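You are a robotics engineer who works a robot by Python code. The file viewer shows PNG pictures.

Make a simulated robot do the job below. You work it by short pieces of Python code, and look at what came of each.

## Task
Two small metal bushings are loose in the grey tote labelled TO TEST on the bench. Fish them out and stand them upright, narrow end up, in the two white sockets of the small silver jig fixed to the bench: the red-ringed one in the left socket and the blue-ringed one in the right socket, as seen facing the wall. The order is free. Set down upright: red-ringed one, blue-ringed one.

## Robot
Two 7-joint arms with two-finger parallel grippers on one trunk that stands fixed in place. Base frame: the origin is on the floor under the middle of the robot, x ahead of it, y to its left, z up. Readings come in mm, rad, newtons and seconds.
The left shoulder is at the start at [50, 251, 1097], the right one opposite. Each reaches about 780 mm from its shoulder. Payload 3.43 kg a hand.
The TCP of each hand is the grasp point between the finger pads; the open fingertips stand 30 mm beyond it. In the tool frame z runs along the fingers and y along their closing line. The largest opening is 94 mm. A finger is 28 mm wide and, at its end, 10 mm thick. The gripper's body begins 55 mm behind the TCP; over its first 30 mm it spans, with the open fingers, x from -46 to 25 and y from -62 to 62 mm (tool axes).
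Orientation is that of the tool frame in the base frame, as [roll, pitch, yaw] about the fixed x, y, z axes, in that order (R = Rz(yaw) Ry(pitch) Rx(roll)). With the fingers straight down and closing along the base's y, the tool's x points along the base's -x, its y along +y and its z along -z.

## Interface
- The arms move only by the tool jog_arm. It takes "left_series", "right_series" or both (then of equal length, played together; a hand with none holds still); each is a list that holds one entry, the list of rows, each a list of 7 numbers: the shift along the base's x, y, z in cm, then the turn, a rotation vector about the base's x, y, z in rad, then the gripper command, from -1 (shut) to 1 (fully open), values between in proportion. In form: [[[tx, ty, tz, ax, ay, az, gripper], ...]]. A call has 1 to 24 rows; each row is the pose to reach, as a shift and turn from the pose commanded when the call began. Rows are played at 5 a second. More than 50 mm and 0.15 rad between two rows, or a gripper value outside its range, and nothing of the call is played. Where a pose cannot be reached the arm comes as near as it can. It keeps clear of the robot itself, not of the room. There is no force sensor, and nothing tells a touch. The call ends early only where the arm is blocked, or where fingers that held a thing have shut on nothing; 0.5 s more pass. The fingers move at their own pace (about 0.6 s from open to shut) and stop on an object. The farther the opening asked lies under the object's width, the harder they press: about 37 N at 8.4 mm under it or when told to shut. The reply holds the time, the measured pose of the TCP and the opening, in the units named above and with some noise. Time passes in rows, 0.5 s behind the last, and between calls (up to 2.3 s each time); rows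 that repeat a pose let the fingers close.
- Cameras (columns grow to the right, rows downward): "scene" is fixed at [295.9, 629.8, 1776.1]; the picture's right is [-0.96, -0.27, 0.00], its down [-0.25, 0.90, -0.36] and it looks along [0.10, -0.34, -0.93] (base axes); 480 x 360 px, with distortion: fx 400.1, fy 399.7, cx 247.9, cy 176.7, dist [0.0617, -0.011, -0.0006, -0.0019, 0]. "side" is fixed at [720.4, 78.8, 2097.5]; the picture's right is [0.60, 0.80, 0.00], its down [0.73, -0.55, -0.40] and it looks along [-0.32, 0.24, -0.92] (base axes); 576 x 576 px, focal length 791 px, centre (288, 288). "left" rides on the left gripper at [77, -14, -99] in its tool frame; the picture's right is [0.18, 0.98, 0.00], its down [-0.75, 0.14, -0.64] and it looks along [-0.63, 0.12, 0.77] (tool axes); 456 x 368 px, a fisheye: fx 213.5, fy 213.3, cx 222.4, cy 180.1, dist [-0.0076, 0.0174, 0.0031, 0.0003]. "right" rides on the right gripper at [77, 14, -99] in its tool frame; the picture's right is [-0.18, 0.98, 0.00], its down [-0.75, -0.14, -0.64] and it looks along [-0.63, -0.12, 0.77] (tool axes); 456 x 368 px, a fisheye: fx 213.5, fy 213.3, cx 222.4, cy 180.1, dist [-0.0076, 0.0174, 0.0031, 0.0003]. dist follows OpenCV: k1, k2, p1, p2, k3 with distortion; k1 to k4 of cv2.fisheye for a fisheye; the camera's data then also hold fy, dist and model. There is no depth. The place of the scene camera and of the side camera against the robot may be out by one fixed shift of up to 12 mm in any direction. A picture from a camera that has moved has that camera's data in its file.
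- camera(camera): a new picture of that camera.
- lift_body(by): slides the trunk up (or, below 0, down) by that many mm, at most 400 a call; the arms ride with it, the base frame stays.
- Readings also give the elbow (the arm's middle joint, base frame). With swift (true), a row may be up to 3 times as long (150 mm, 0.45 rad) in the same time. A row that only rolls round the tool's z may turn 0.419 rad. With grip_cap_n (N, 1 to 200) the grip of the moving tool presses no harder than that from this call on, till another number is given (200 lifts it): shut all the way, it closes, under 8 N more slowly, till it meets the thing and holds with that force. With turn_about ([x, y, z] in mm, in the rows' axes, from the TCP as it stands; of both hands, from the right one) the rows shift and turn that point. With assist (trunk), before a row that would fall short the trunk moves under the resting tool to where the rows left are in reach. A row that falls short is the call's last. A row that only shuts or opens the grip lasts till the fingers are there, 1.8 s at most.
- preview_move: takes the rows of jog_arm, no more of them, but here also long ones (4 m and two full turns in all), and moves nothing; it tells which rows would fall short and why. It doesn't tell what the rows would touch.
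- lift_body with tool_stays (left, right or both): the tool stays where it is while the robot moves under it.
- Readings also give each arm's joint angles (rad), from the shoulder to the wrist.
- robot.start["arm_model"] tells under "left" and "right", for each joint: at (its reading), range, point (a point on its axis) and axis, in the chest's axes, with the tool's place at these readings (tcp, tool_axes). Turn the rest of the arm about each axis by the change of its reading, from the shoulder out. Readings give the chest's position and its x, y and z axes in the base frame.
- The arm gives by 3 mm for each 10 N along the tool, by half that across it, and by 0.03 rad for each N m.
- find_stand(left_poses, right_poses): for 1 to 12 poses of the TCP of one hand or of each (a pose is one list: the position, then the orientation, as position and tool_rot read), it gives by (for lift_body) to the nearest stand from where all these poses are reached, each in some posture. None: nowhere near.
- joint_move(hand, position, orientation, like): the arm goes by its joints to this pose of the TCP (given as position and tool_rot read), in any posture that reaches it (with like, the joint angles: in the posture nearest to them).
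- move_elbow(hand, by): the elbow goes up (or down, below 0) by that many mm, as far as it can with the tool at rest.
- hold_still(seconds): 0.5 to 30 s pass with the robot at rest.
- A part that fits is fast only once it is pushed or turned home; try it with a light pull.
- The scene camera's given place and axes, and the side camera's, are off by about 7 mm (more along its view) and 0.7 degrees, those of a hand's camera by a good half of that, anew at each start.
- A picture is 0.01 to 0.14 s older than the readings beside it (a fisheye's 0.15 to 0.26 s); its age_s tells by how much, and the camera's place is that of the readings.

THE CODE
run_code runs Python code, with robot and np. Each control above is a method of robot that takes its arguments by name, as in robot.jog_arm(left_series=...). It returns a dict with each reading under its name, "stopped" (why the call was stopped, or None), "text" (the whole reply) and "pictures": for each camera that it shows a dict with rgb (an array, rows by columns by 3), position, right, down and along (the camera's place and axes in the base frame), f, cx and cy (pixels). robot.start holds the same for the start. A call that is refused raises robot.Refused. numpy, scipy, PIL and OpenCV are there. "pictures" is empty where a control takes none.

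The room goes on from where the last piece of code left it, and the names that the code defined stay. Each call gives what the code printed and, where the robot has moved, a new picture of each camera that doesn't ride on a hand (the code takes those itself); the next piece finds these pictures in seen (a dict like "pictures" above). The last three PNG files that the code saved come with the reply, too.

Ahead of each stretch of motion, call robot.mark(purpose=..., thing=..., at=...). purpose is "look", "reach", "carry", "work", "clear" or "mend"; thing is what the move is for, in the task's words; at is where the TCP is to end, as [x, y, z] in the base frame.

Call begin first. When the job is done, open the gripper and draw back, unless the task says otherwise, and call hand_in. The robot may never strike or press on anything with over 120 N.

Request:
begin()

```text
The code runs in /workdir/runs/start0.
time_s: 0.0
left_position: [339.9, 375.8, 1165.1]
left_tool_rot: [-3.141, 0.001, -3.139]
left_grip_width: 93.8
left_joint angles: [-0.051, 2.239, 0.459, 1.749, 2.311, -1.759, 0.429]
left_elbow: [78.0, 479.5, 1287.0]
right_position: [342.0, 13.1, 1145.2]
right_tool_rot: [3.142, 0.001, -3.141]
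right_grip_width: 94.2
right_joint angles: [2.018, 0.077, -1.274, 1.48, -1.131, 1.909, -1.595]
right_elbow: [317.9, -256.6, 1227.6]
trunk travel left (down, up): [-313.0, 119.0]
chest position: [0.9, 0.1, 1096.3]
chest axes: [[1.0, 0.0, 0.0], [0.0, 1.0, 0.0], [0.0, 0.0, 1.0]]
at 0 s; pictures: scene, side
```

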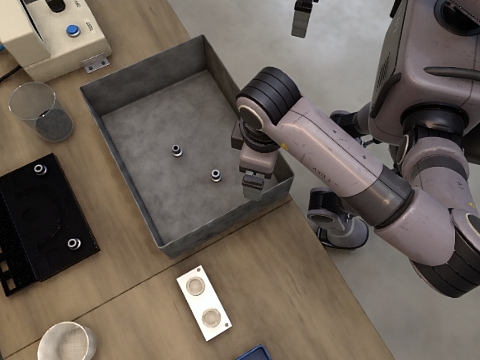

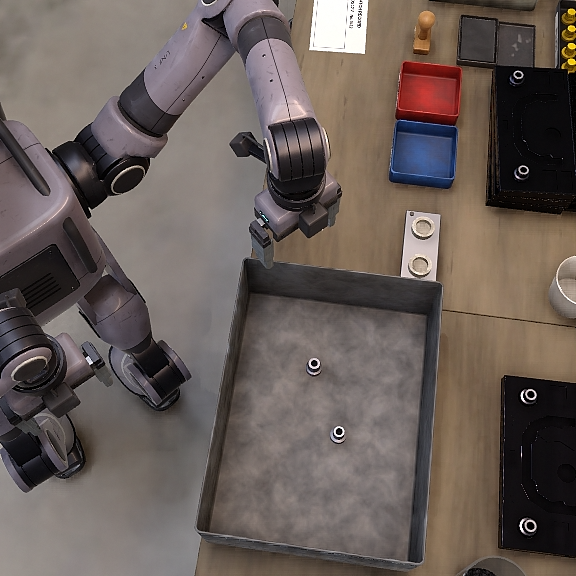

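```python
import numpy as np, cv2, json
from PIL import Image
s=robot.start
for k,v in s.items():
    if k not in('pictures',): print(k, v if k!='text' else '')
for k,p in s['pictures'].items():
    print(k,{a:(b if a!='rgb' else b.shape) for a,b in p.items()})
def save(rgb,name,box=None,sc=1):
    im=Image.fromarray(rgb)
    if box: im=im.crop(box)
    im=im.resize((int(im.width*sc),int(im.height*sc)),Image.BICUBIC); im.save(name)
save(s['pictures']['side']['rgb'],'a.png',None,2)
save(s['pictures']['scene']['rgb'],'b.png',None,2.5)
```

```text
stopped None
text 
time_s 0.0
left_position [339.9, 375.8, 1165.1]
left_tool_rot [-3.141, 0.001, -3.139]
left_grip_width 93.8
left_joint angles [-0.051, 2.239, 0.459, 1.749, 2.311, -1.759, 0.429]
left_elbow [78.0, 479.5, 1287.0]
right_position [342.0, 13.1, 1145.2]
right_tool_rot [3.142, 0.001, -3.141]
right_grip_width 94.2
right_joint angles [2.018, 0.077, -1.274, 1.48, -1.131, 1.909, -1.595]
right_elbow [317.9, -256.6, 1227.6]
trunk travel left (down, up) [-313.0, 119.0]
chest position [0.9, 0.1, 1096.3]
chest axes [[1.0, 0.0, 0.0], [0.0, 1.0, 0.0], [0.0, 0.0, 1.0]]
arm_model {'left': {'at': [-0.05009, 2.23873, 0.4585, 1.74865, 2.31047, -1.75912, 0.43022], 'range': [[-1.15192, 2.96706], [-0.40143, 2.56563], [-2.56563, 2.56563], [0.03491, 2.51327], [-2.86234, 2.86234], [-2.00713, 2.00713], [-3.00197, 3.00197]], 'point': [[50.0, 186.7, 0.0], [50.0, 251.1, 0.0], [52.8, 321.2, 55.2], [77.5, 479.3, 190.1], [163.7, 456.1, 220.7], [338.6, 376.1, 257.5], [338.6, 376.1, 202.5]], 'axis': [[0.0, -1.0, 0.0], [0.9987, 0.0, -0.0501], [-0.0311, -0.7851, -0.6186], [0.4067, 0.5554, -0.7253], [-0.8931, 0.4087, -0.1878], [-0.416, -0.9094, -0.0003], [-0.0007, -0.0001, 1.0]], 'slides': [False, False, False, False, False, False, False], 'tcp': [338.7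, 376.1, 67.5], 'tool_axes': [[-1.0, -0.0011, -0.0007], [-0.0011, 1.0, 0.0001], [0.0007, 0.0001, -1.0]]}, 'right': {'at': [2.0169, 0.07732, -1.27461, 1.48056, -1.13062, 1.90939, -1.59453], 'range': [[-1.15192, 2.96706], [-0.40143, 2.56563], [-2.56563, 2.56563], [0.03491, 2.51327], [-2.86234, 2.86234], [-2.00713, 2.00713], [-3.00197, 3.00197]], 'point': [[50.0, -186.7, 0.0], [50.0, -251.1, 0.0], [130.3, -258.0, 38.4], [316.5, -255.0, 133.9], [336.5, -171.4, 172.6], [340.8, 13.2, 237.8], [340.8, 13.3, 182.8]], 'axis': [[0.0, -1.0, 0.0], [0.4314, 0.0, -0.9021], [0.8995, -0.0772, 0.4301], [-0.433, -0.291, 0.8531], [0.0219, 0.9428, 0.3327], [-0.9997, 0.0232, 0.0001], [-0.0001, 0.0006, -1.0]], 'slides': [False, False, False, False, False, False, False], 'tcp': [340.8, 13.3, 47.8], 'tool_axes': [[-1.0, -0.0005, 0.0001], [-0.0005, 1.0, 0.0006], [-0.0001, 0.0006, -1.0]]}}
scene {'position': array([ 295.9,  629.8, 1776.1]), 'right': array([-0.9634, -0.2682,  0.    ]), 'down': array([-0.2504,  0.8995, -0.358 ]), 'along': array([ 0.096 , -0.3448, -0.9337]), 'f': 400.1, 'cx': 247.9, 'cy': 176.7, 'fy': 399.7, 'dist': array([ 0.0617, -0.011 , -0.0006, -0.0019,  0.    ]), 'model': 'radial', 'age_s': 0.035, 'rgb': (360, 480, 3)}
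right {'position': array([ 262.5,   26.7, 1244.5]), 'right': array([0.1839, 0.9829, 0.0011]), 'down': array([ 0.7532, -0.1417,  0.6423]), 'along': array([ 0.6314, -0.1173, -0.7665]), 'f': 213.5, 'cx': 222.4, 'cy': 180.1, 'fy': 213.3, 'dist': array([-0.0076,  0.0174,  0.0031,  0.0003]), 'model': 'fisheye', 'age_s': 0.199, 'rgb': (368, 456, 3)}
left {'position': array([ 262.9,  361.3, 1262.7]), 'right': array([-1.847e-01,  9.828e-01, -4.000e-04]), 'down': array([0.753 , 0.1418, 0.6425]), 'along': array([ 0.6315,  0.1185, -0.7663]), 'f': 213.5, 'cx': 222.4, 'cy': 180.1, 'fy': 213.3, 'dist': array([-0.0076,  0.0174,  0.0031,  0.0003]), 'model': 'fisheye', 'age_s': 0.203, 'rgb': (368, 456, 3)}
side {'position': array([ 720.4,   78.8, 2097.5]), 'right': array([0.603 , 0.7977, 0.    ]), 'down': array([ 0.7316, -0.5531, -0.3986]), 'along': array([-0.318 ,  0.2404, -0.9171]), 'f': 791.3, 'cx': 288.0, 'cy': 288.0, 'age_s': 0.026, 'rgb': (576, 576, 3)}
at 0 s; pictures: a.png, b.png
```

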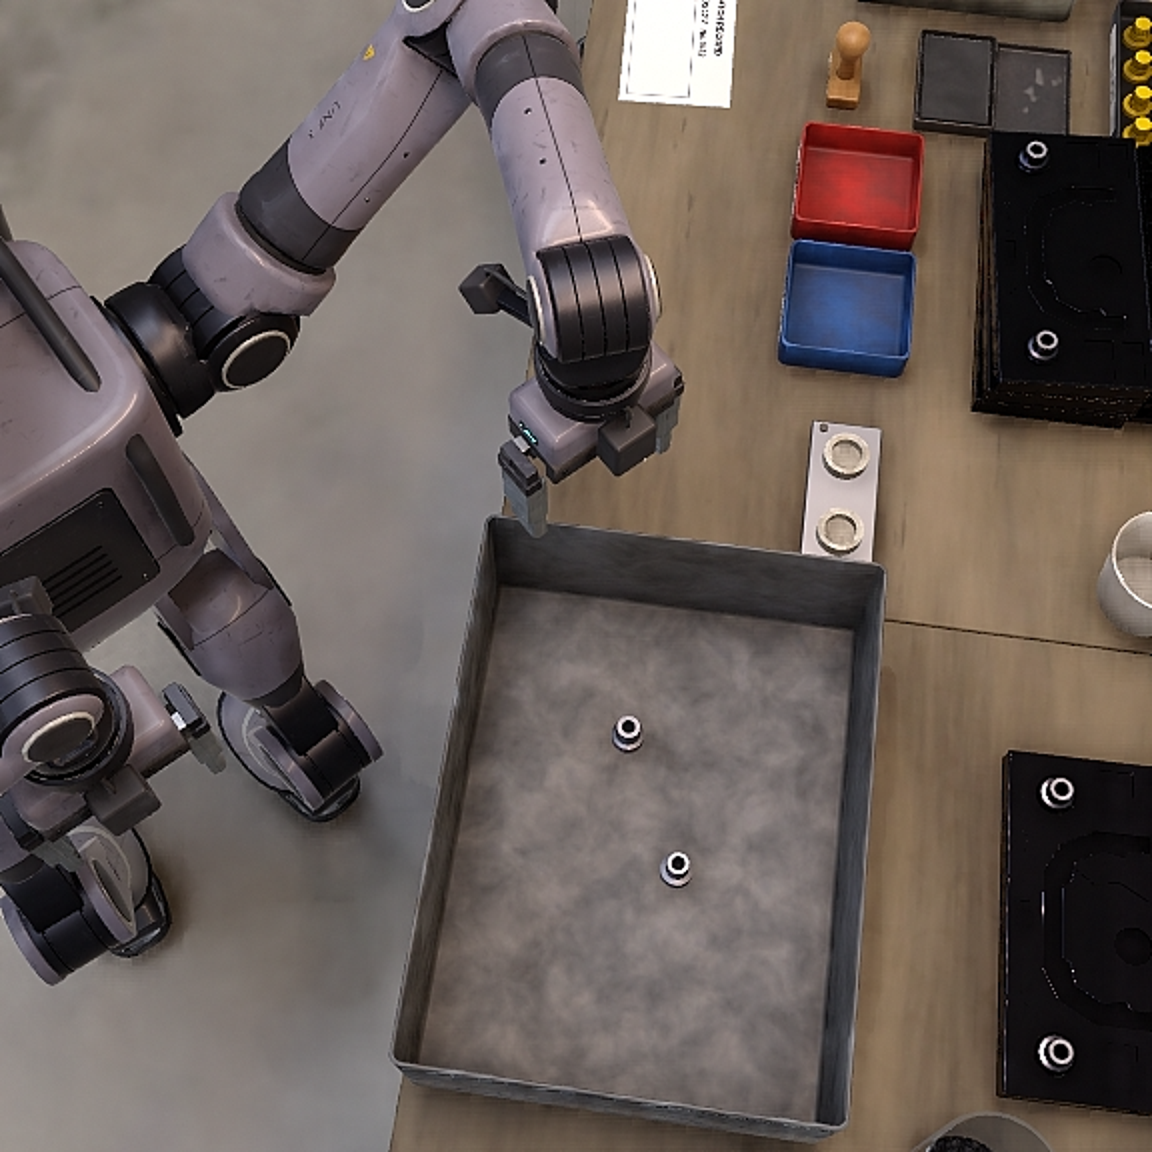

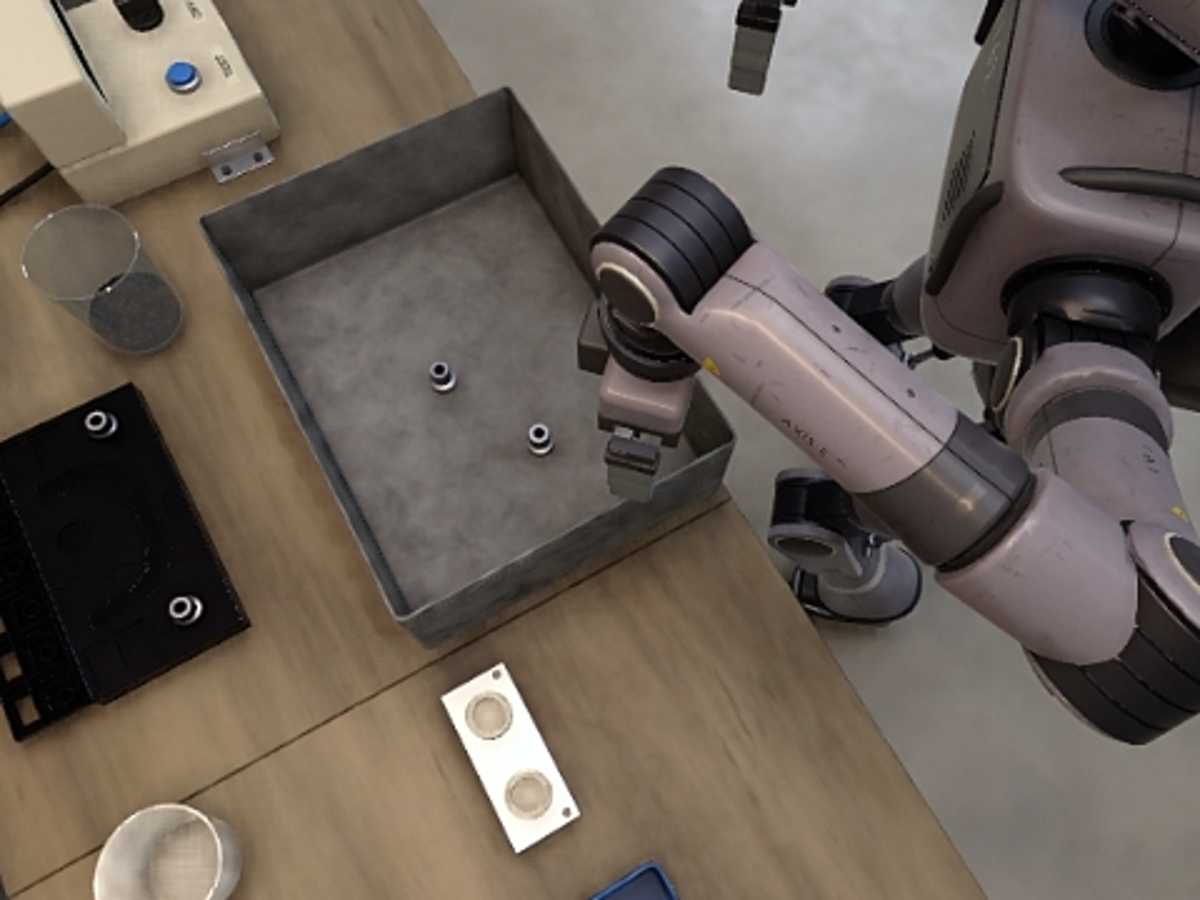

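```python
P=s['pictures']
def crop(rgb,c,r,sc): 
    return np.array(Image.fromarray(rgb).crop((c[0]-r,c[1]-r,c[0]+r,c[1]+r)).resize((2*r*sc,2*r*sc),Image.BICUBIC))
r1=np.hstack([crop(P['side']['rgb'],(314,367),16,12),crop(P['side']['rgb'],(338,434),16,12),crop(P['side']['rgb'],(421,245),48,4)])
r2=np.hstack([crop(P['scene']['rgb'],(216,176),16,12),crop(P['scene']['rgb'],(177,151),16,12),crop(P['scene']['rgb'],(204,303),48,4)])
Image.fromarray(np.vstack([r1,r2])).save('a.png')
save(P['left']['rgb'],'b.png',None,2.5)
save(P['right']['rgb'],'c.png',None,2.5)
```

```text
at 0 s; pictures: a.png, b.png, c.png
```

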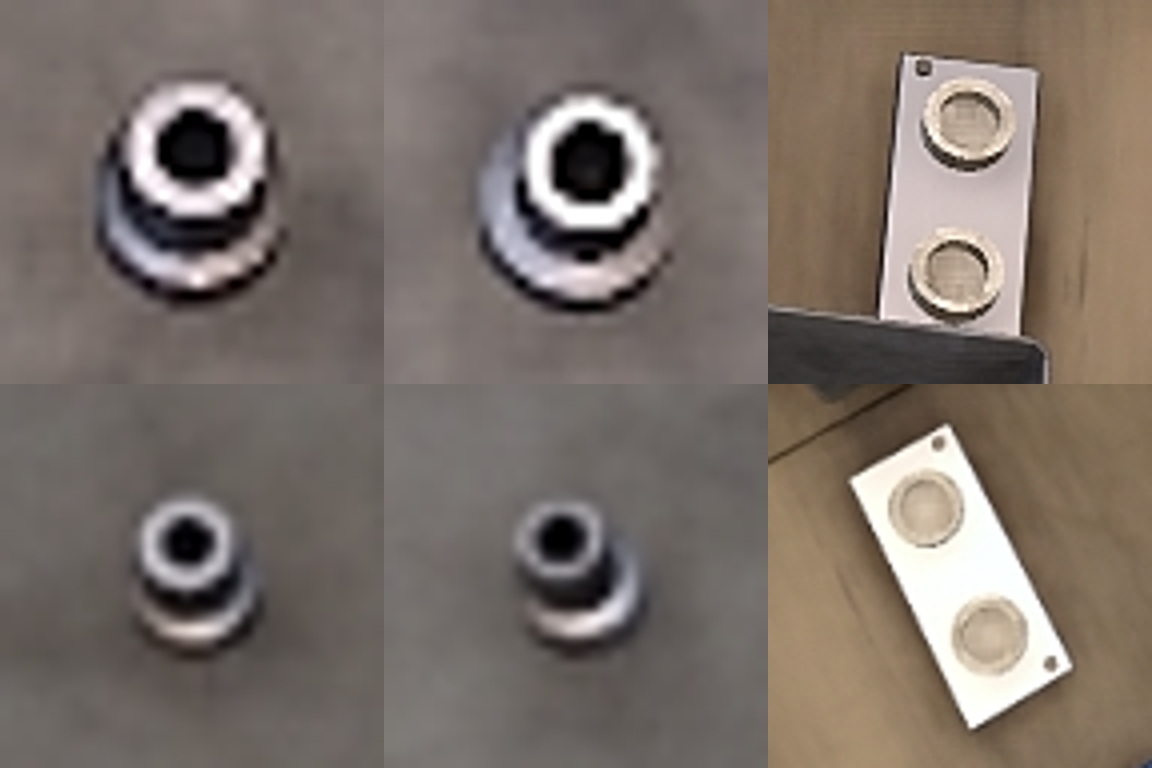

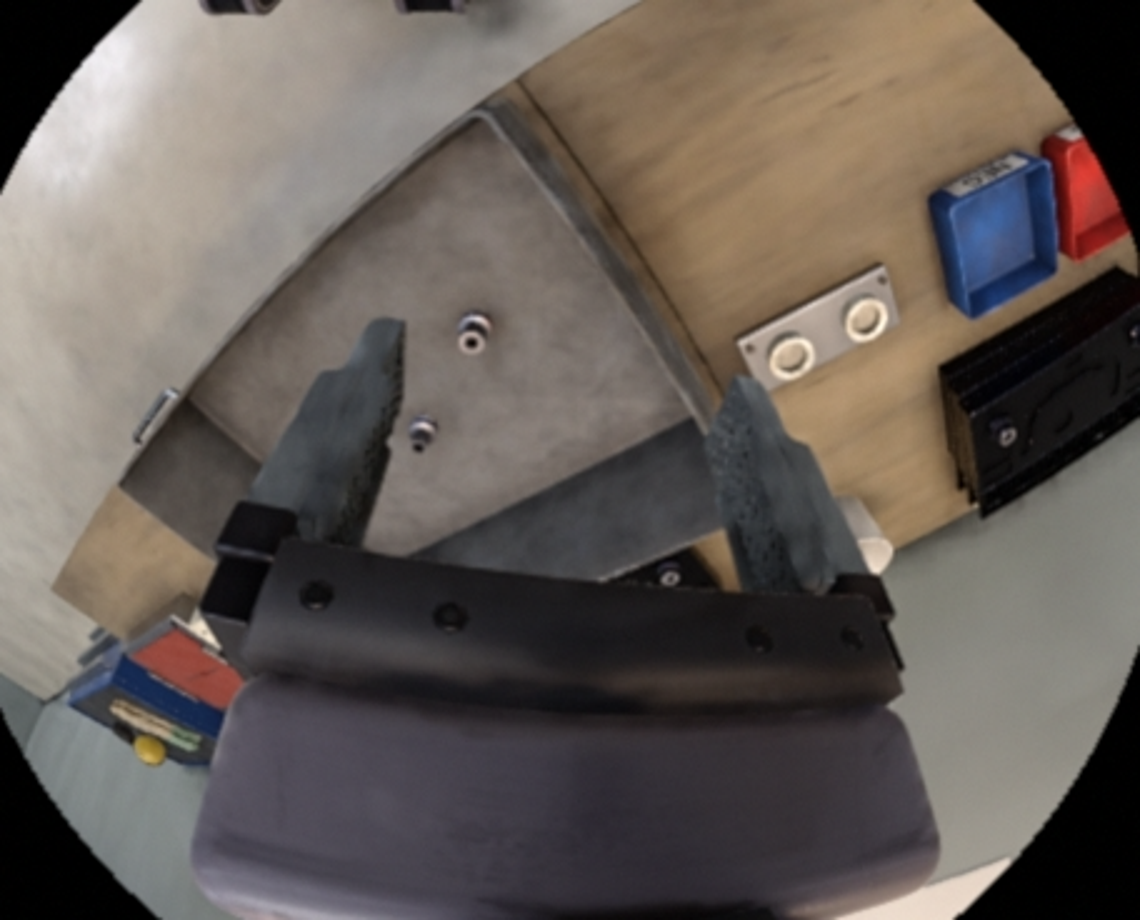

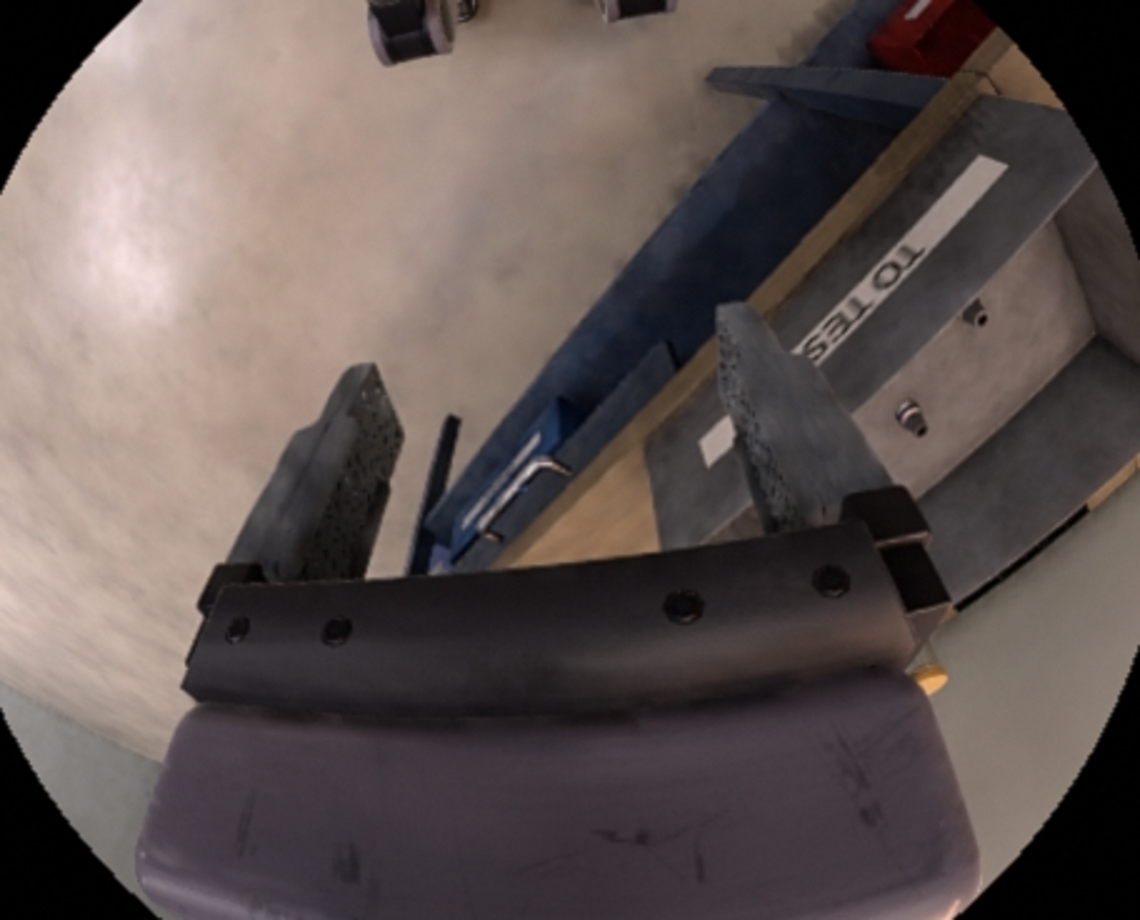

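```python
from scipy.spatial.transform import Rotation as Rot
from scipy.optimize import least_squares
def KD(p):
    K=np.array([[p['f'],0,p['cx']],[0,p.get('fy',p['f']),p['cy']],[0,0,1.]])
    return K,np.array(p.get('dist',np.zeros(5)),float)
def Rc(p):
    M=np.array([p['right'],p['down'],p['along']],float); u,_,vt=np.linalg.svd(M); return u@vt
def ray(p,uv):
    K,D=KD(p); pt=np.array([[uv]],float)
    n=cv2.fisheye.undistortPoints(pt,K,D) if p.get('model')=='fisheye' else cv2.undistortPoints(pt,K,D)
    d=Rc(p).T@np.array([*n.ravel(),1.]); return np.array(p['position'],float),d/np.linalg.norm(d)
def proj(p,X):
    X=np.atleast_2d(X).astype(float); K,D=KD(p); c=(X-p['position'])@Rc(p).T
    if p.get('model')=='fisheye':
        r=np.hypot(c[:,0],c[:,1]); th=np.arctan2(r,c[:,2]); td=th*(1+D[0]*th**2+D[1]*th**4+D[2]*th**6+D[3]*th**8)
        uv=np.stack([K[0,0]*td*c[:,0]/np.maximum(r,1e-9)+K[0,2],K[1,1]*td*c[:,1]/np.maximum(r,1e-9)+K[1,2]],1)
    else: uv=cv2.projectPoints(c,np.zeros(3),np.zeros(3),K,D)[0].reshape(-1,2)
    return uv
def tri(obs):
    A=np.zeros((3,3));b=np.zeros(3);R=[ray(p,uv) for p,uv in obs]
    for o,d in R: M=np.eye(3)-np.outer(d,d);A+=M;b+=M@o
    X=np.linalg.solve(A,b); return X.round(1),[round(float(np.linalg.norm(np.cross(X-o,d))),1) for o,d in R]
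def onz(p,uv,z):
    o,d=ray(p,uv); return o+d*(z-o[2])/d[2]
r1=np.hstack([crop(P['left']['rgb'],(189,133),16,12),crop(P['left']['rgb'],(169,173),16,12),crop(P['left']['rgb'],(330,132),48,4)])
r2=np.hstack([crop(P['right']['rgb'],(390,125),16,12),crop(P['right']['rgb'],(364,167),16,12),crop(P['right']['rgb'],(380,150),48,4)])
Image.fromarray(np.vstack([r1,r2])).save('a.png')
```

```text
at 0 s; pictures: a.png
```

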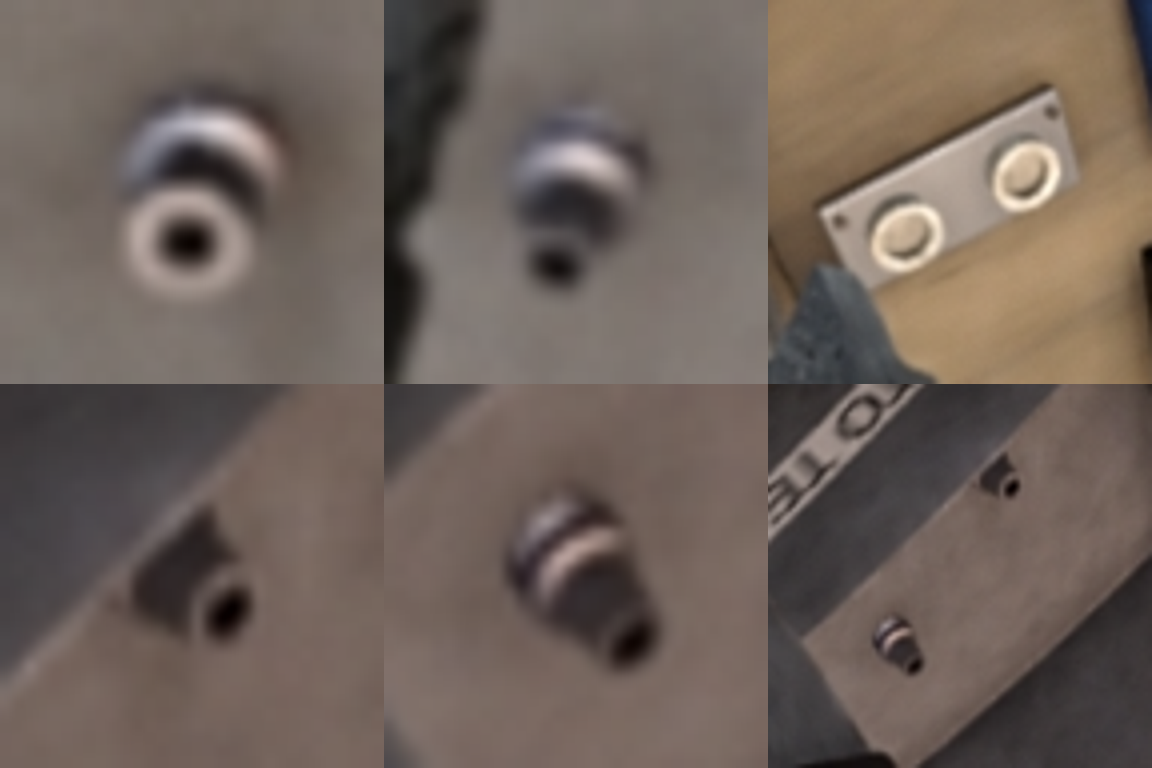

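```python
O={'A':{'side':(313.5,362.8),'scene':(215.1,172.6),'left':(188.1,136.75),'right':(392.3,127.25)},
'B':{'side':(338.6,431),'scene':(175.1,147.3),'left':(166.9,178.7),'right':(368.2,171.75)},
'S1':{'side':(422.75,226.75),'scene':(211,317.25),'left':(346.25,127.5)},
'S2':{'side':(419.75,264),'scene':(195,285.5),'left':(316,142.5)},
'screw1':{'side':(373+156/4-.5,197+67/4-.5),'scene':(156+282/4-.5,255+280/4-.5),'left':(282+284/4-.5,84+111/4-.5)},
'screw2':{'scene':(156+171/4-.5,255+59/4-.5),'left':(282+73/4-.5,84+220/4-.5)},
'rimNL':{'side':(244,259),'scene':(294,175),'left':(192,43)},
'rimFL':{'side':(441,283),'scene':(160,248)},
'rimFR':{'side':(423,566),'scene':(80.5,87.5)},
'rimNR':{'side':(196,530),'scene':(203,35)},
'floorNR':{'scene':(207,69),'left':(76,160)},
'jigc1':{'side':(373+135/4-.5,197+54/4-.5),'scene':(156+305/4-.5,255+283/4-.5),'left':(282+288/4-.5,84+91/4-.5)},
'pb1':{'side':(530,395),'scene':(72.5,243.5)},
'pb2':{'side':(530,525.5),'scene':(38,168)},
}
for k,o in O.items():
    print(k,tri([(P[c],uv) for c,uv in o.items()]), tri([(P[c],uv) for c,uv in o.items() if c in('side','scene')]) if 'side' in o and 'scene' in o else '')
```

```text
A (array([447.6, 333.8, 937.9]), [7.1, 8.5, 2.4, 4.7]) (array([449.4, 335.8, 958.3]), [3.3, 3.3])
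B (array([553.6, 298.7, 936.8]), [7.4, 9.5, 3.9, 4.2]) (array([553.6, 301.4, 958.5]), [3.4, 3.4])
S1 (array([367.4, 624.7, 931.9]), [6.1, 5.4, 5.4]) (array([369.6, 623.4, 948.9]), [2.2, 2.2])
S2 (array([416.1, 575.7, 931.6]), [6.4, 6.5, 6.2]) (array([418.1, 575.2, 949.4]), [2.5, 2.5])
screw1 (array([334.7, 629.5, 923.4]), [7.1, 6.2, 6.3]) (array([337.8, 627.9, 943.2]), [2.6, 2.6])
screw2 (array([425.7, 542.9, 910.2]), [4.4, 4.4]) 
rimNL (array([ 281.2,  332.6, 1045.3]), [2.5, 3.8, 2.9]) (array([ 282.8,  331.6, 1047.8]), [2.7, 2.7])
rimFL (array([ 485.5,  536.4, 1049.1]), [1.7, 1.7]) (array([ 485.5,  536.4, 1049.1]), [1.7, 1.7])
rimFR (array([ 762.7,  260.5, 1046.4]), [0.9, 0.9]) (array([ 762.7,  260.5, 1046.4]), [0.9, 0.9])
rimNR (array([ 556.4,   58.5, 1046.9]), [2.6, 2.6]) (array([ 556.4,   58.5, 1046.9]), [2.6, 2.6])
floorNR (array([571.5,  45.6, 892.7]), [4.1, 4.1]) 
jigc1 (array([324.1, 627.5, 922.1]), [6.9, 5.4, 5.9]) (array([326.9, 626.3, 940.3]), [2.5, 2.5])
pb1 (array([681.6, 561.5, 958.2]), [2.7, 2.7]) (array([681.6, 561.5, 958.2]), [2.7, 2.7])
pb2 (array([816.9, 429.6, 963.9]), [3.5, 3.5]) (array([816.9, 429.6, 963.9]), [3.5, 3.5])
at 0 s; pictures: none, as the robot has not moved
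```

```python
rot0=[np.pi,0,np.pi]
print(robot.find_stand(left_poses=[[448,334,945]+rot0,[554,299,945]+rot0,[554,299,1130]+rot0,[448,334,1130]+rot0,[367,625,950]+rot0,[416,576,950]+rot0,[416,576,1120]+rot0,[367,625,1120]+rot0])['text'])
p0=np.array(s['left_position'])
W=[[448,334,1030],[448,334,945],[448,334,1125],[416,576,1125],[416,576,950],[416,576,1120],[554,299,1120],[554,299,945],[554,299,1125],[367,625,1125],[367,625,950],[367,625,1100]]
print(robot.preview_move(left_series=[[list((np.array(w)-p0)/10)+[0,0,0,0] for w in W]])['text'])
r=robot.camera(camera='left'); print(r['text']); print(r.keys())
```

```text
by: 100.0
left hand would fall short: row 7, 9 (row 7: joint 1, 2 at its end (1 is at the shoulder); short by 20.0 mm and 0.0 rad; another posture of the arm reaches the last pose; with assist the robot looks for a place from which the rows are in reach)
taken
dict_keys(['stopped', 'text', 'taken', 'pictures'])
at 0 s; pictures: scene, side
```

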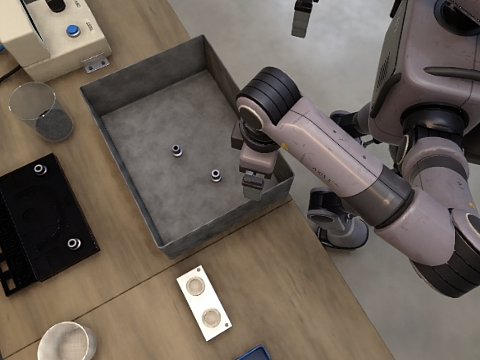

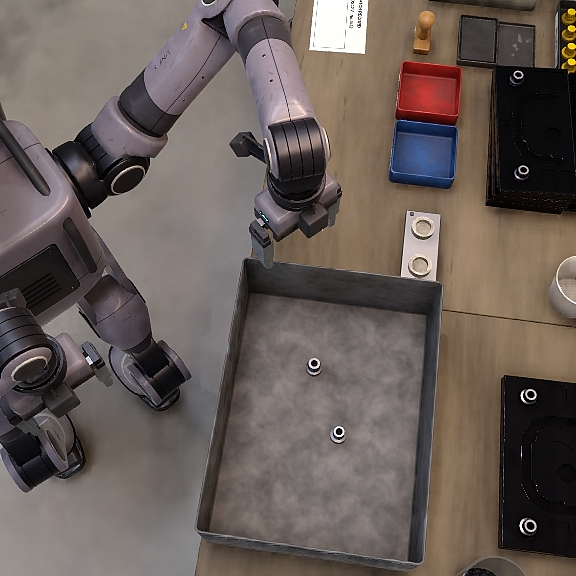

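```python
W=[[448,334,1030],[448,334,945],[448,334,1020],[440,400,1110],[425,520,1110],[416,576,1050],[416,576,950],[416,576,1050],[430,540,1105],[480,440,1105],[554,299,1030],[554,299,945],[554,299,1000],[480,430,1110],[420,530,1110],[367,625,1030],[367,625,950],[367,625,1100]]
print(robot.preview_move(left_series=[[list((np.array(w)-p0)/10)+[0,0,0,0] for w in W]])['text'])
def shot(cam,n=8):
    L=[robot.camera(camera=cam)['pictures'][cam] for _ in range(n)]
    p=dict(L[-1]); p['f32']=np.mean([l['rgb'].astype(np.float32) for l in L],0); p['rgb']=p['f32'].round().astype(np.uint8)
    for k in('position','right','down','along'): p[k]=np.mean([l[k] for l in L],0)
    p['sd']=np.std([l['position'] for l in L],0); p['noise']=np.std([l['rgb'].astype(np.float32) for l in L],0).mean()
    return p
L0=shot('left',12); R0=shot('right',12); SD0=shot('side',8); SC0=shot('scene',8)
print(L0['position'],L0['sd'],L0['noise'],P['left']['position'])
def sat(rgb,k=3):
    f=rgb.astype(np.float32); f=f/np.median(f.reshape(-1,3),0)*120; g=f.mean(2,keepdims=True); return np.clip(g+(f-g)*k,0,255).astype(np.uint8)
r1=np.hstack([sat(crop(L0['rgb'],(189,133),16,12)),sat(crop(L0['rgb'],(169,173),16,12)),sat(crop(R0['rgb'],(364,167),16,12))])
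r2=np.hstack([sat(crop(SD0['rgb'],(314,367),16,12)),sat(crop(SD0['rgb'],(338,434),16,12)),sat(crop(SC0['rgb'],(177,151),16,12))])
Image.fromarray(np.vstack([r1,r2])).save('a.png')
```

```text
every row is in reach
[ 262.9  361.3 1262.7] [5.68434189e-14 1.13686838e-13 2.27373675e-13] 4.0759463 [ 262.9  361.3 1262.7]
at 0 s; pictures: scene, side, a.png
```

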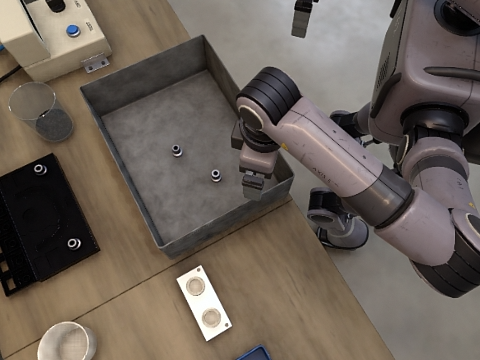

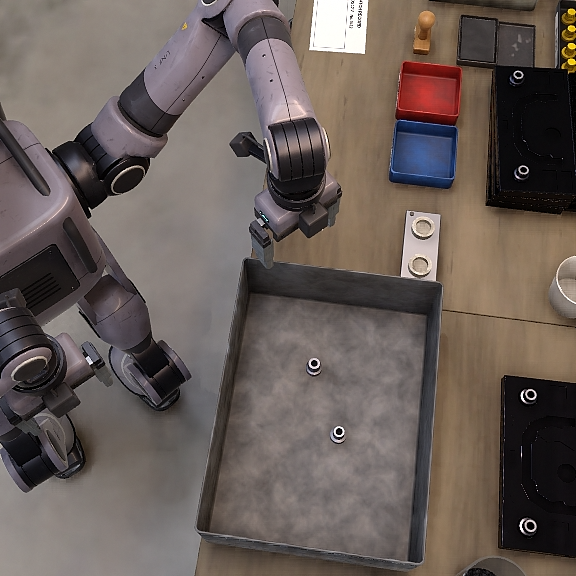

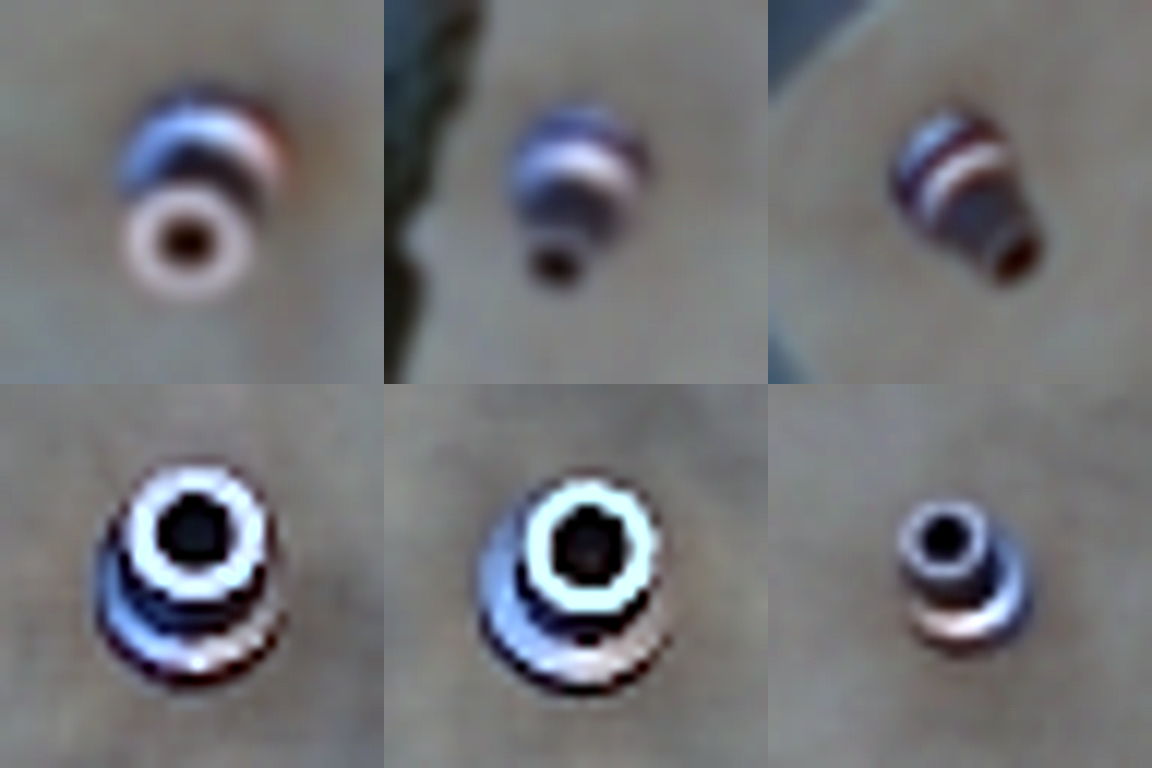

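```python
from scipy.interpolate import CubicSpline, BSpline
cmd=np.array(s['left_position'],float); gcur=1.0
def gval(w): return float(np.clip(w/47-1,-1,1))
def path_pts(ctrl,vmax=200,nmin=2):
    # smooth B-spline through control polygon, eased timing; 5 rows a second
    C=np.array(ctrl,float); k=min(2,len(C)-1)
    t=np.r_[[0]*k,np.linspace(0,1,len(C)-k+1),[1]*k]
    D=BSpline(t,C,k)(np.linspace(0,1,600)); sl=np.r_[0,np.cumsum(np.linalg.norm(np.diff(D,axis=0),axis=1))]
    n=int(min(24,max(nmin,np.ceil(sl[-1]*1.5/(vmax*0.2)))))
    u=np.arange(1,n+1)/n; e=(3*u**2-2*u**3)*sl[-1]
    return np.stack([np.interp(e,sl,D[:,i]) for i in range(3)],1)
def mkrows(pts,g):
    n=len(pts); gs=np.full(n,gcur) if g is None else (np.array(g) if np.ndim(g) else gcur+(g-gcur)*np.minimum(1,np.arange(1,n+1)/max(1,n*0.6)))
    return [[float(x) for x in (p-cmd)/10]+[0,0,0,float(gg)] for p,gg in zip(pts,gs)]
def go(ctrl,g=None,vmax=200,nmin=2,**kw):
    global cmd,gcur,last
    pts=path_pts([cmd]+list(ctrl),vmax,nmin); rows=mkrows(pts,g)
    last=robot.jog_arm(left_series=[rows],**kw); cmd=pts[-1].copy(); gcur=rows[-1][6]
    print(len(rows),'rows; cmd',cmd.round(1),'stopped',last['stopped']); print(last['text']); return last
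print(tri([(P[c],O['A'][c]) for c in('left','right')]),tri([(P[c],O['B'][c]) for c in('left','right')]))
robot.mark(purpose='reach',thing='nearer bushing in the TO TEST tote',at=[447,333,948])
r=go([[430,338,1125],[446,333,1025]],g=gval(48))
L1=shot('left',8); save(L1['rgb'],'a.png',None,2.5); print(L1['position'],L1['sd'],L1['age_s'])
```

```text
(array([449.1, 334.5, 930.6]), [0.2, 0.2]) (array([556.4, 298.8, 929.5]), [1.0, 1.0])
8 rows; cmd [ 446.  333. 1025.] stopped None
time_s: 2.0
left_position: [444.9, 333.6, 1023.9]
left_tool_rot: [3.141, -0.005, -3.14]
left_grip_width: 48.5
left_joint angles: [-0.609, 2.36, 0.583, 1.679, 2.185, -1.353, 0.497]
left_elbow: [190.6, 451.2, 1267.7]
right_position: [342.0, 13.2, 1145.3]
right_tool_rot: [3.142, 0.001, -3.141]
right_grip_width: 94.2
right_joint angles: [2.018, 0.077, -1.274, 1.48, -1.131, 1.909, -1.595]
right_elbow: [317.9, -256.6, 1227.6]
left joints allow a turn about the tool's z of: [3.665, -2.618]
trunk travel left (down, up): [-313.0, 119.0]
chest position: [0.9, 0.1, 1096.0]
chest axes: [[1.0, 0.0, 0.0], [0.0, 1.0, 0.0], [0.0, 0.0, 1.0]]
[ 369.2  319.1 1123.5] [5.68434189e-14 5.68434189e-14 0.00000000e+00] 0.194
at 2 s; pictures: scene, side, a.png
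```

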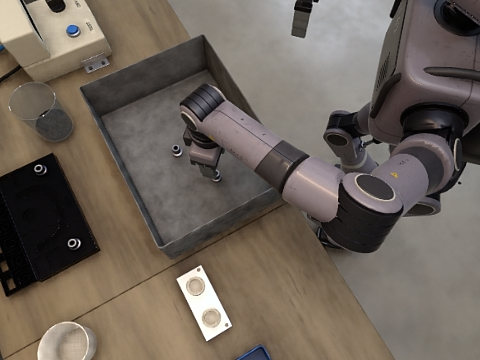

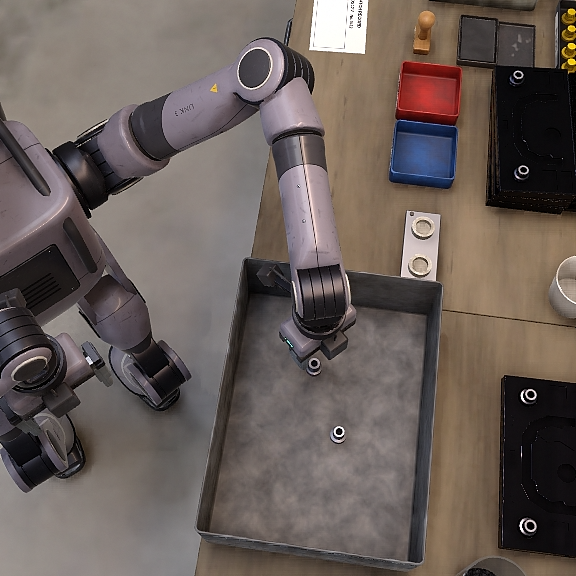

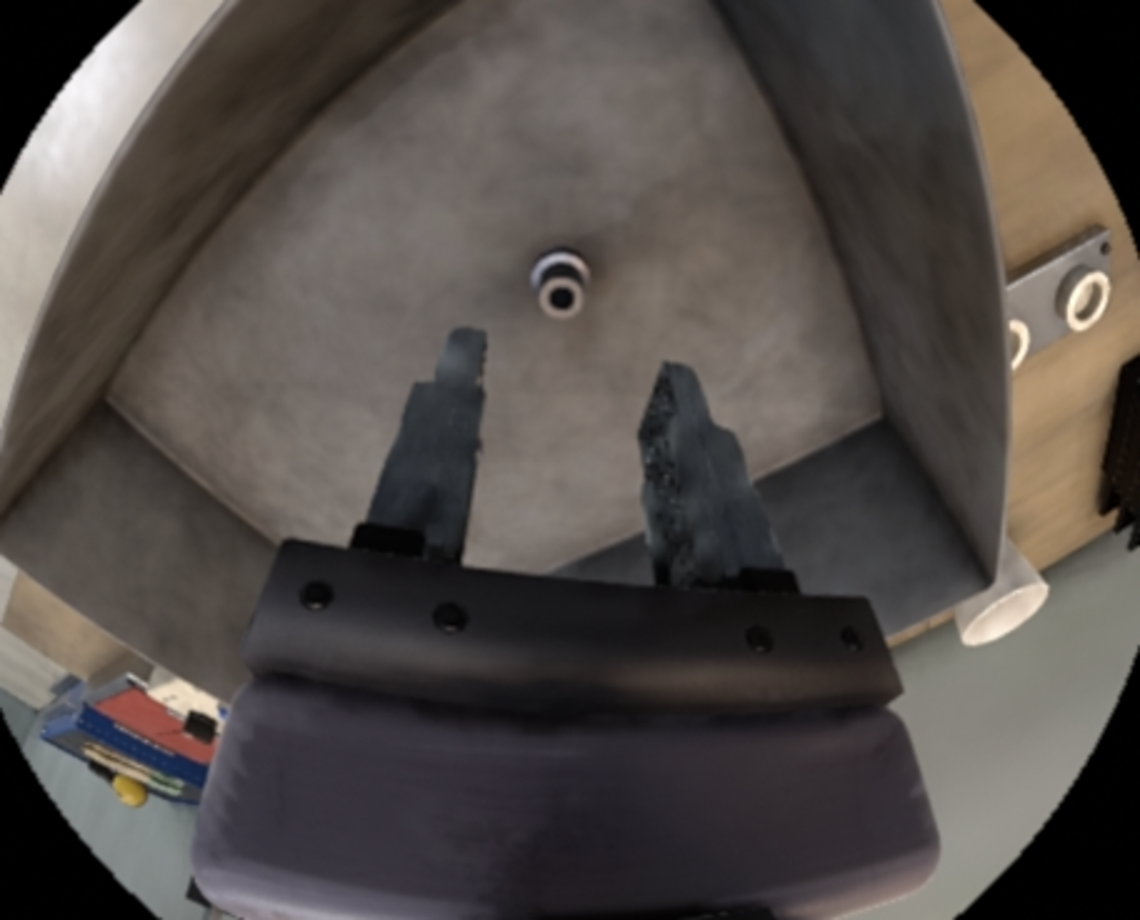

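```python
c=crop(L1['rgb'],(224,114),24,12)
Image.fromarray(np.hstack([c,sat(c)])).save('a.png')
def toolpose(p):
    # tool pose from the camera's given pose (nominal mount)
    Rt=Rc(p).T@RcT; return np.array(p['position'])-Rt@camT,Rt
am=s['arm_model']['left']
Rt0=Rot.from_euler('xyz',s['left_tool_rot']).as_matrix()
print(Rc(L0)@Rt0, Rt0.T@(L0['position']-np.array(s['left_position'])))
Rt1=Rot.from_euler('xyz',r['left_tool_rot']).as_matrix()
print(Rc(L1)@Rt1, Rt1.T@(L1['position']-np.array(r['left_position'])))
print(r['pictures'].keys())
def fk(q,chest):
    T=np.eye(4)
    for qi,q0,pt,ax in zip(q,am['at'],am['point'],am['axis']):
        ax=np.array(ax)/np.linalg.norm(ax); R=Rot.from_rotvec(ax*(qi-q0)).as_matrix(); M=np.eye(4); M[:3,:3]=R; M[:3,3]=pt-R@np.array(pt); T=T@M
    return (T@np.r_[am['tcp'],1])[:3]+chest, T[:3,:3]@np.array(am['tool_axes']).T
print(fk(r['left_joint angles'],r['chest position']))
save(L1['rgb'],'b.png',(140,90,320,240),6)
```

```text
[[ 1.82201218e-01  9.83261181e-01 -4.06834131e-04]
 [-7.54046599e-01  1.39461506e-01 -6.41844386e-01]
 [-6.31043931e-01  1.17251601e-01  7.66834806e-01]] [ 76.93969614 -14.35820327 -97.66849623]
[[ 1.85695855e-01  9.82607263e-01  1.28526273e-04]
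 [-7.54195983e-01  1.42613896e-01 -6.40975581e-01]
 [-6.29845591e-01  1.18929575e-01  7.67561260e-01]] [ 76.22004885 -14.32061209 -99.22864618]
dict_keys([])
(array([ 445.86960882,  332.8607159 , 1023.50983551]), array([[-9.99987335e-01, -5.76994301e-04, -5.16681675e-03],
       [-5.88737646e-04,  9.99997887e-01,  2.25720984e-03],
       [ 5.16561323e-03,  2.26099167e-03, -9.99984354e-01]]))
at 2 s; pictures: a.png, b.png
```

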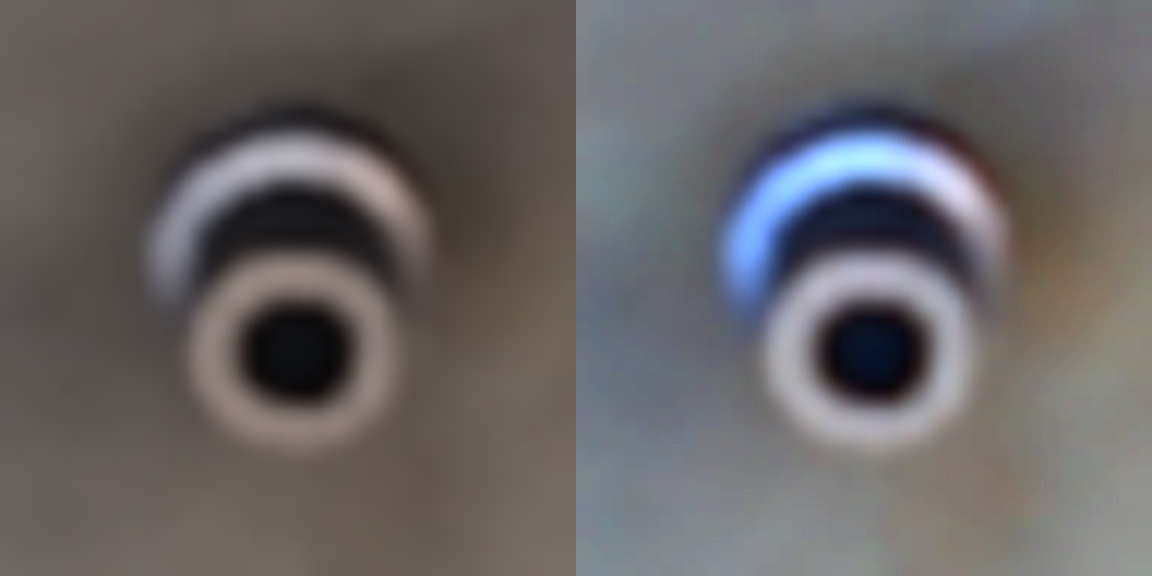

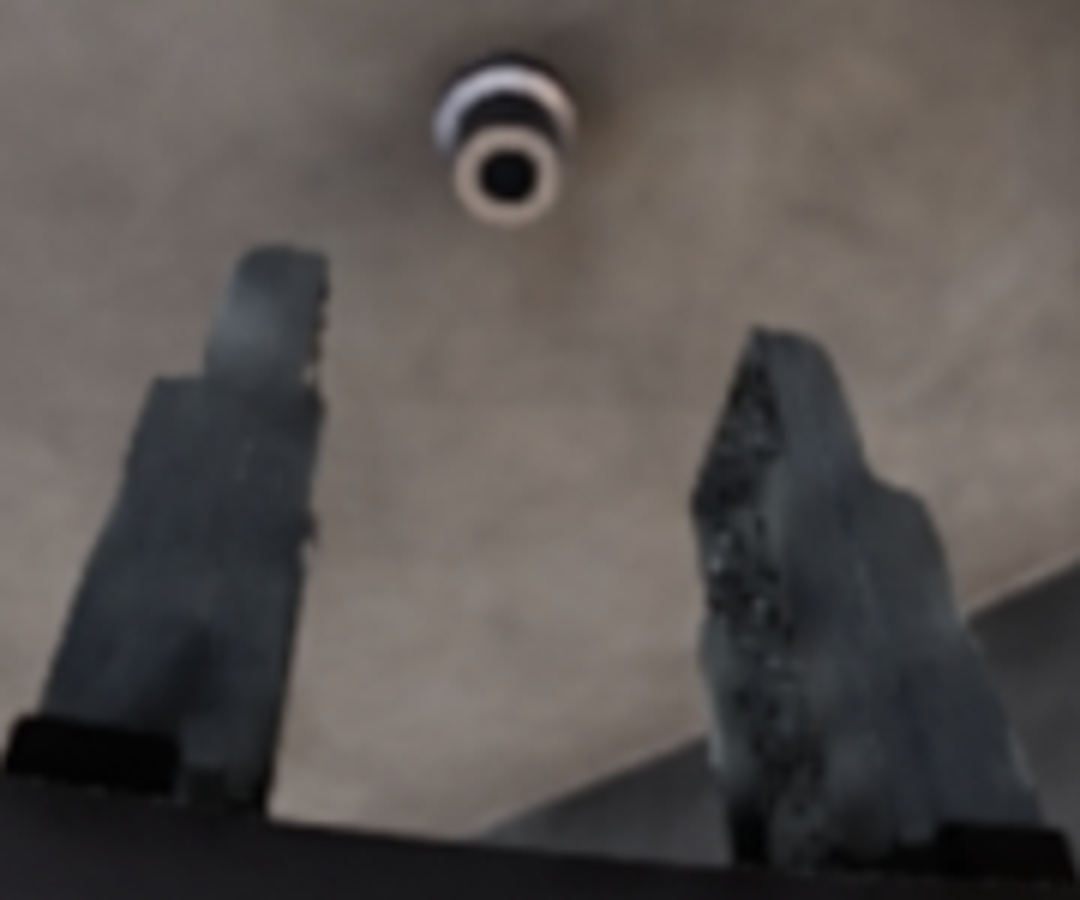

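```python
u,_,vt=np.linalg.svd((Rc(L0)@Rt0+Rc(L1)@Rt1)/2); RcT=u@vt; camT=np.array([76.8,-14.3,-99.])
def toolcam(p=L1): 
    q={k:p[k] for k in('f','fy','cx','cy','dist','model')}; q.update(position=camT,right=RcT[0],down=RcT[1],along=RcT[2]); return q
TC=toolcam()
for w in(48.3,94):
    print(w,proj(TC,[[14,-w/2,30],[14,w/2,30],[-14,w/2,30],[-14,-w/2,30]]).round(1).tolist())
A1=(200+296/12-.5,90+352/12-.5)
print(tri([(L0,O['A']['left']),(L1,A1)]),tri([(R0,O['A']['right']),(L1,A1)]))
for z in(925,930,935): print(onz(L1,A1,z))
save(L0['rgb'],'a.png',(120,100,340,240),5)
Image.fromarray(np.hstack([crop(L1['rgb'],(425,118),30,9),crop(L0['rgb'],(333,130),30,9)])).save('b.png')
```

```text
48.3 [[190.4, 124.8], [260.5, 136.6], [250.2, 168.4], [186.5, 158.8]]
94 [[157.2, 120.5], [290.5, 142.8], [277.9, 172.9], [156.5, 154.7]]
(array([446.4, 335.4, 937. ]), [0.7, 0.7]) (array([450.5, 336.7, 928.3]), [0.2, 0.2])
[452.08391114 336.97358076 925.        ]
[449.99615519 336.52336462 930.        ]
[447.90839925 336.07314848 935.        ]
at 2 s; pictures: a.png, b.png
```

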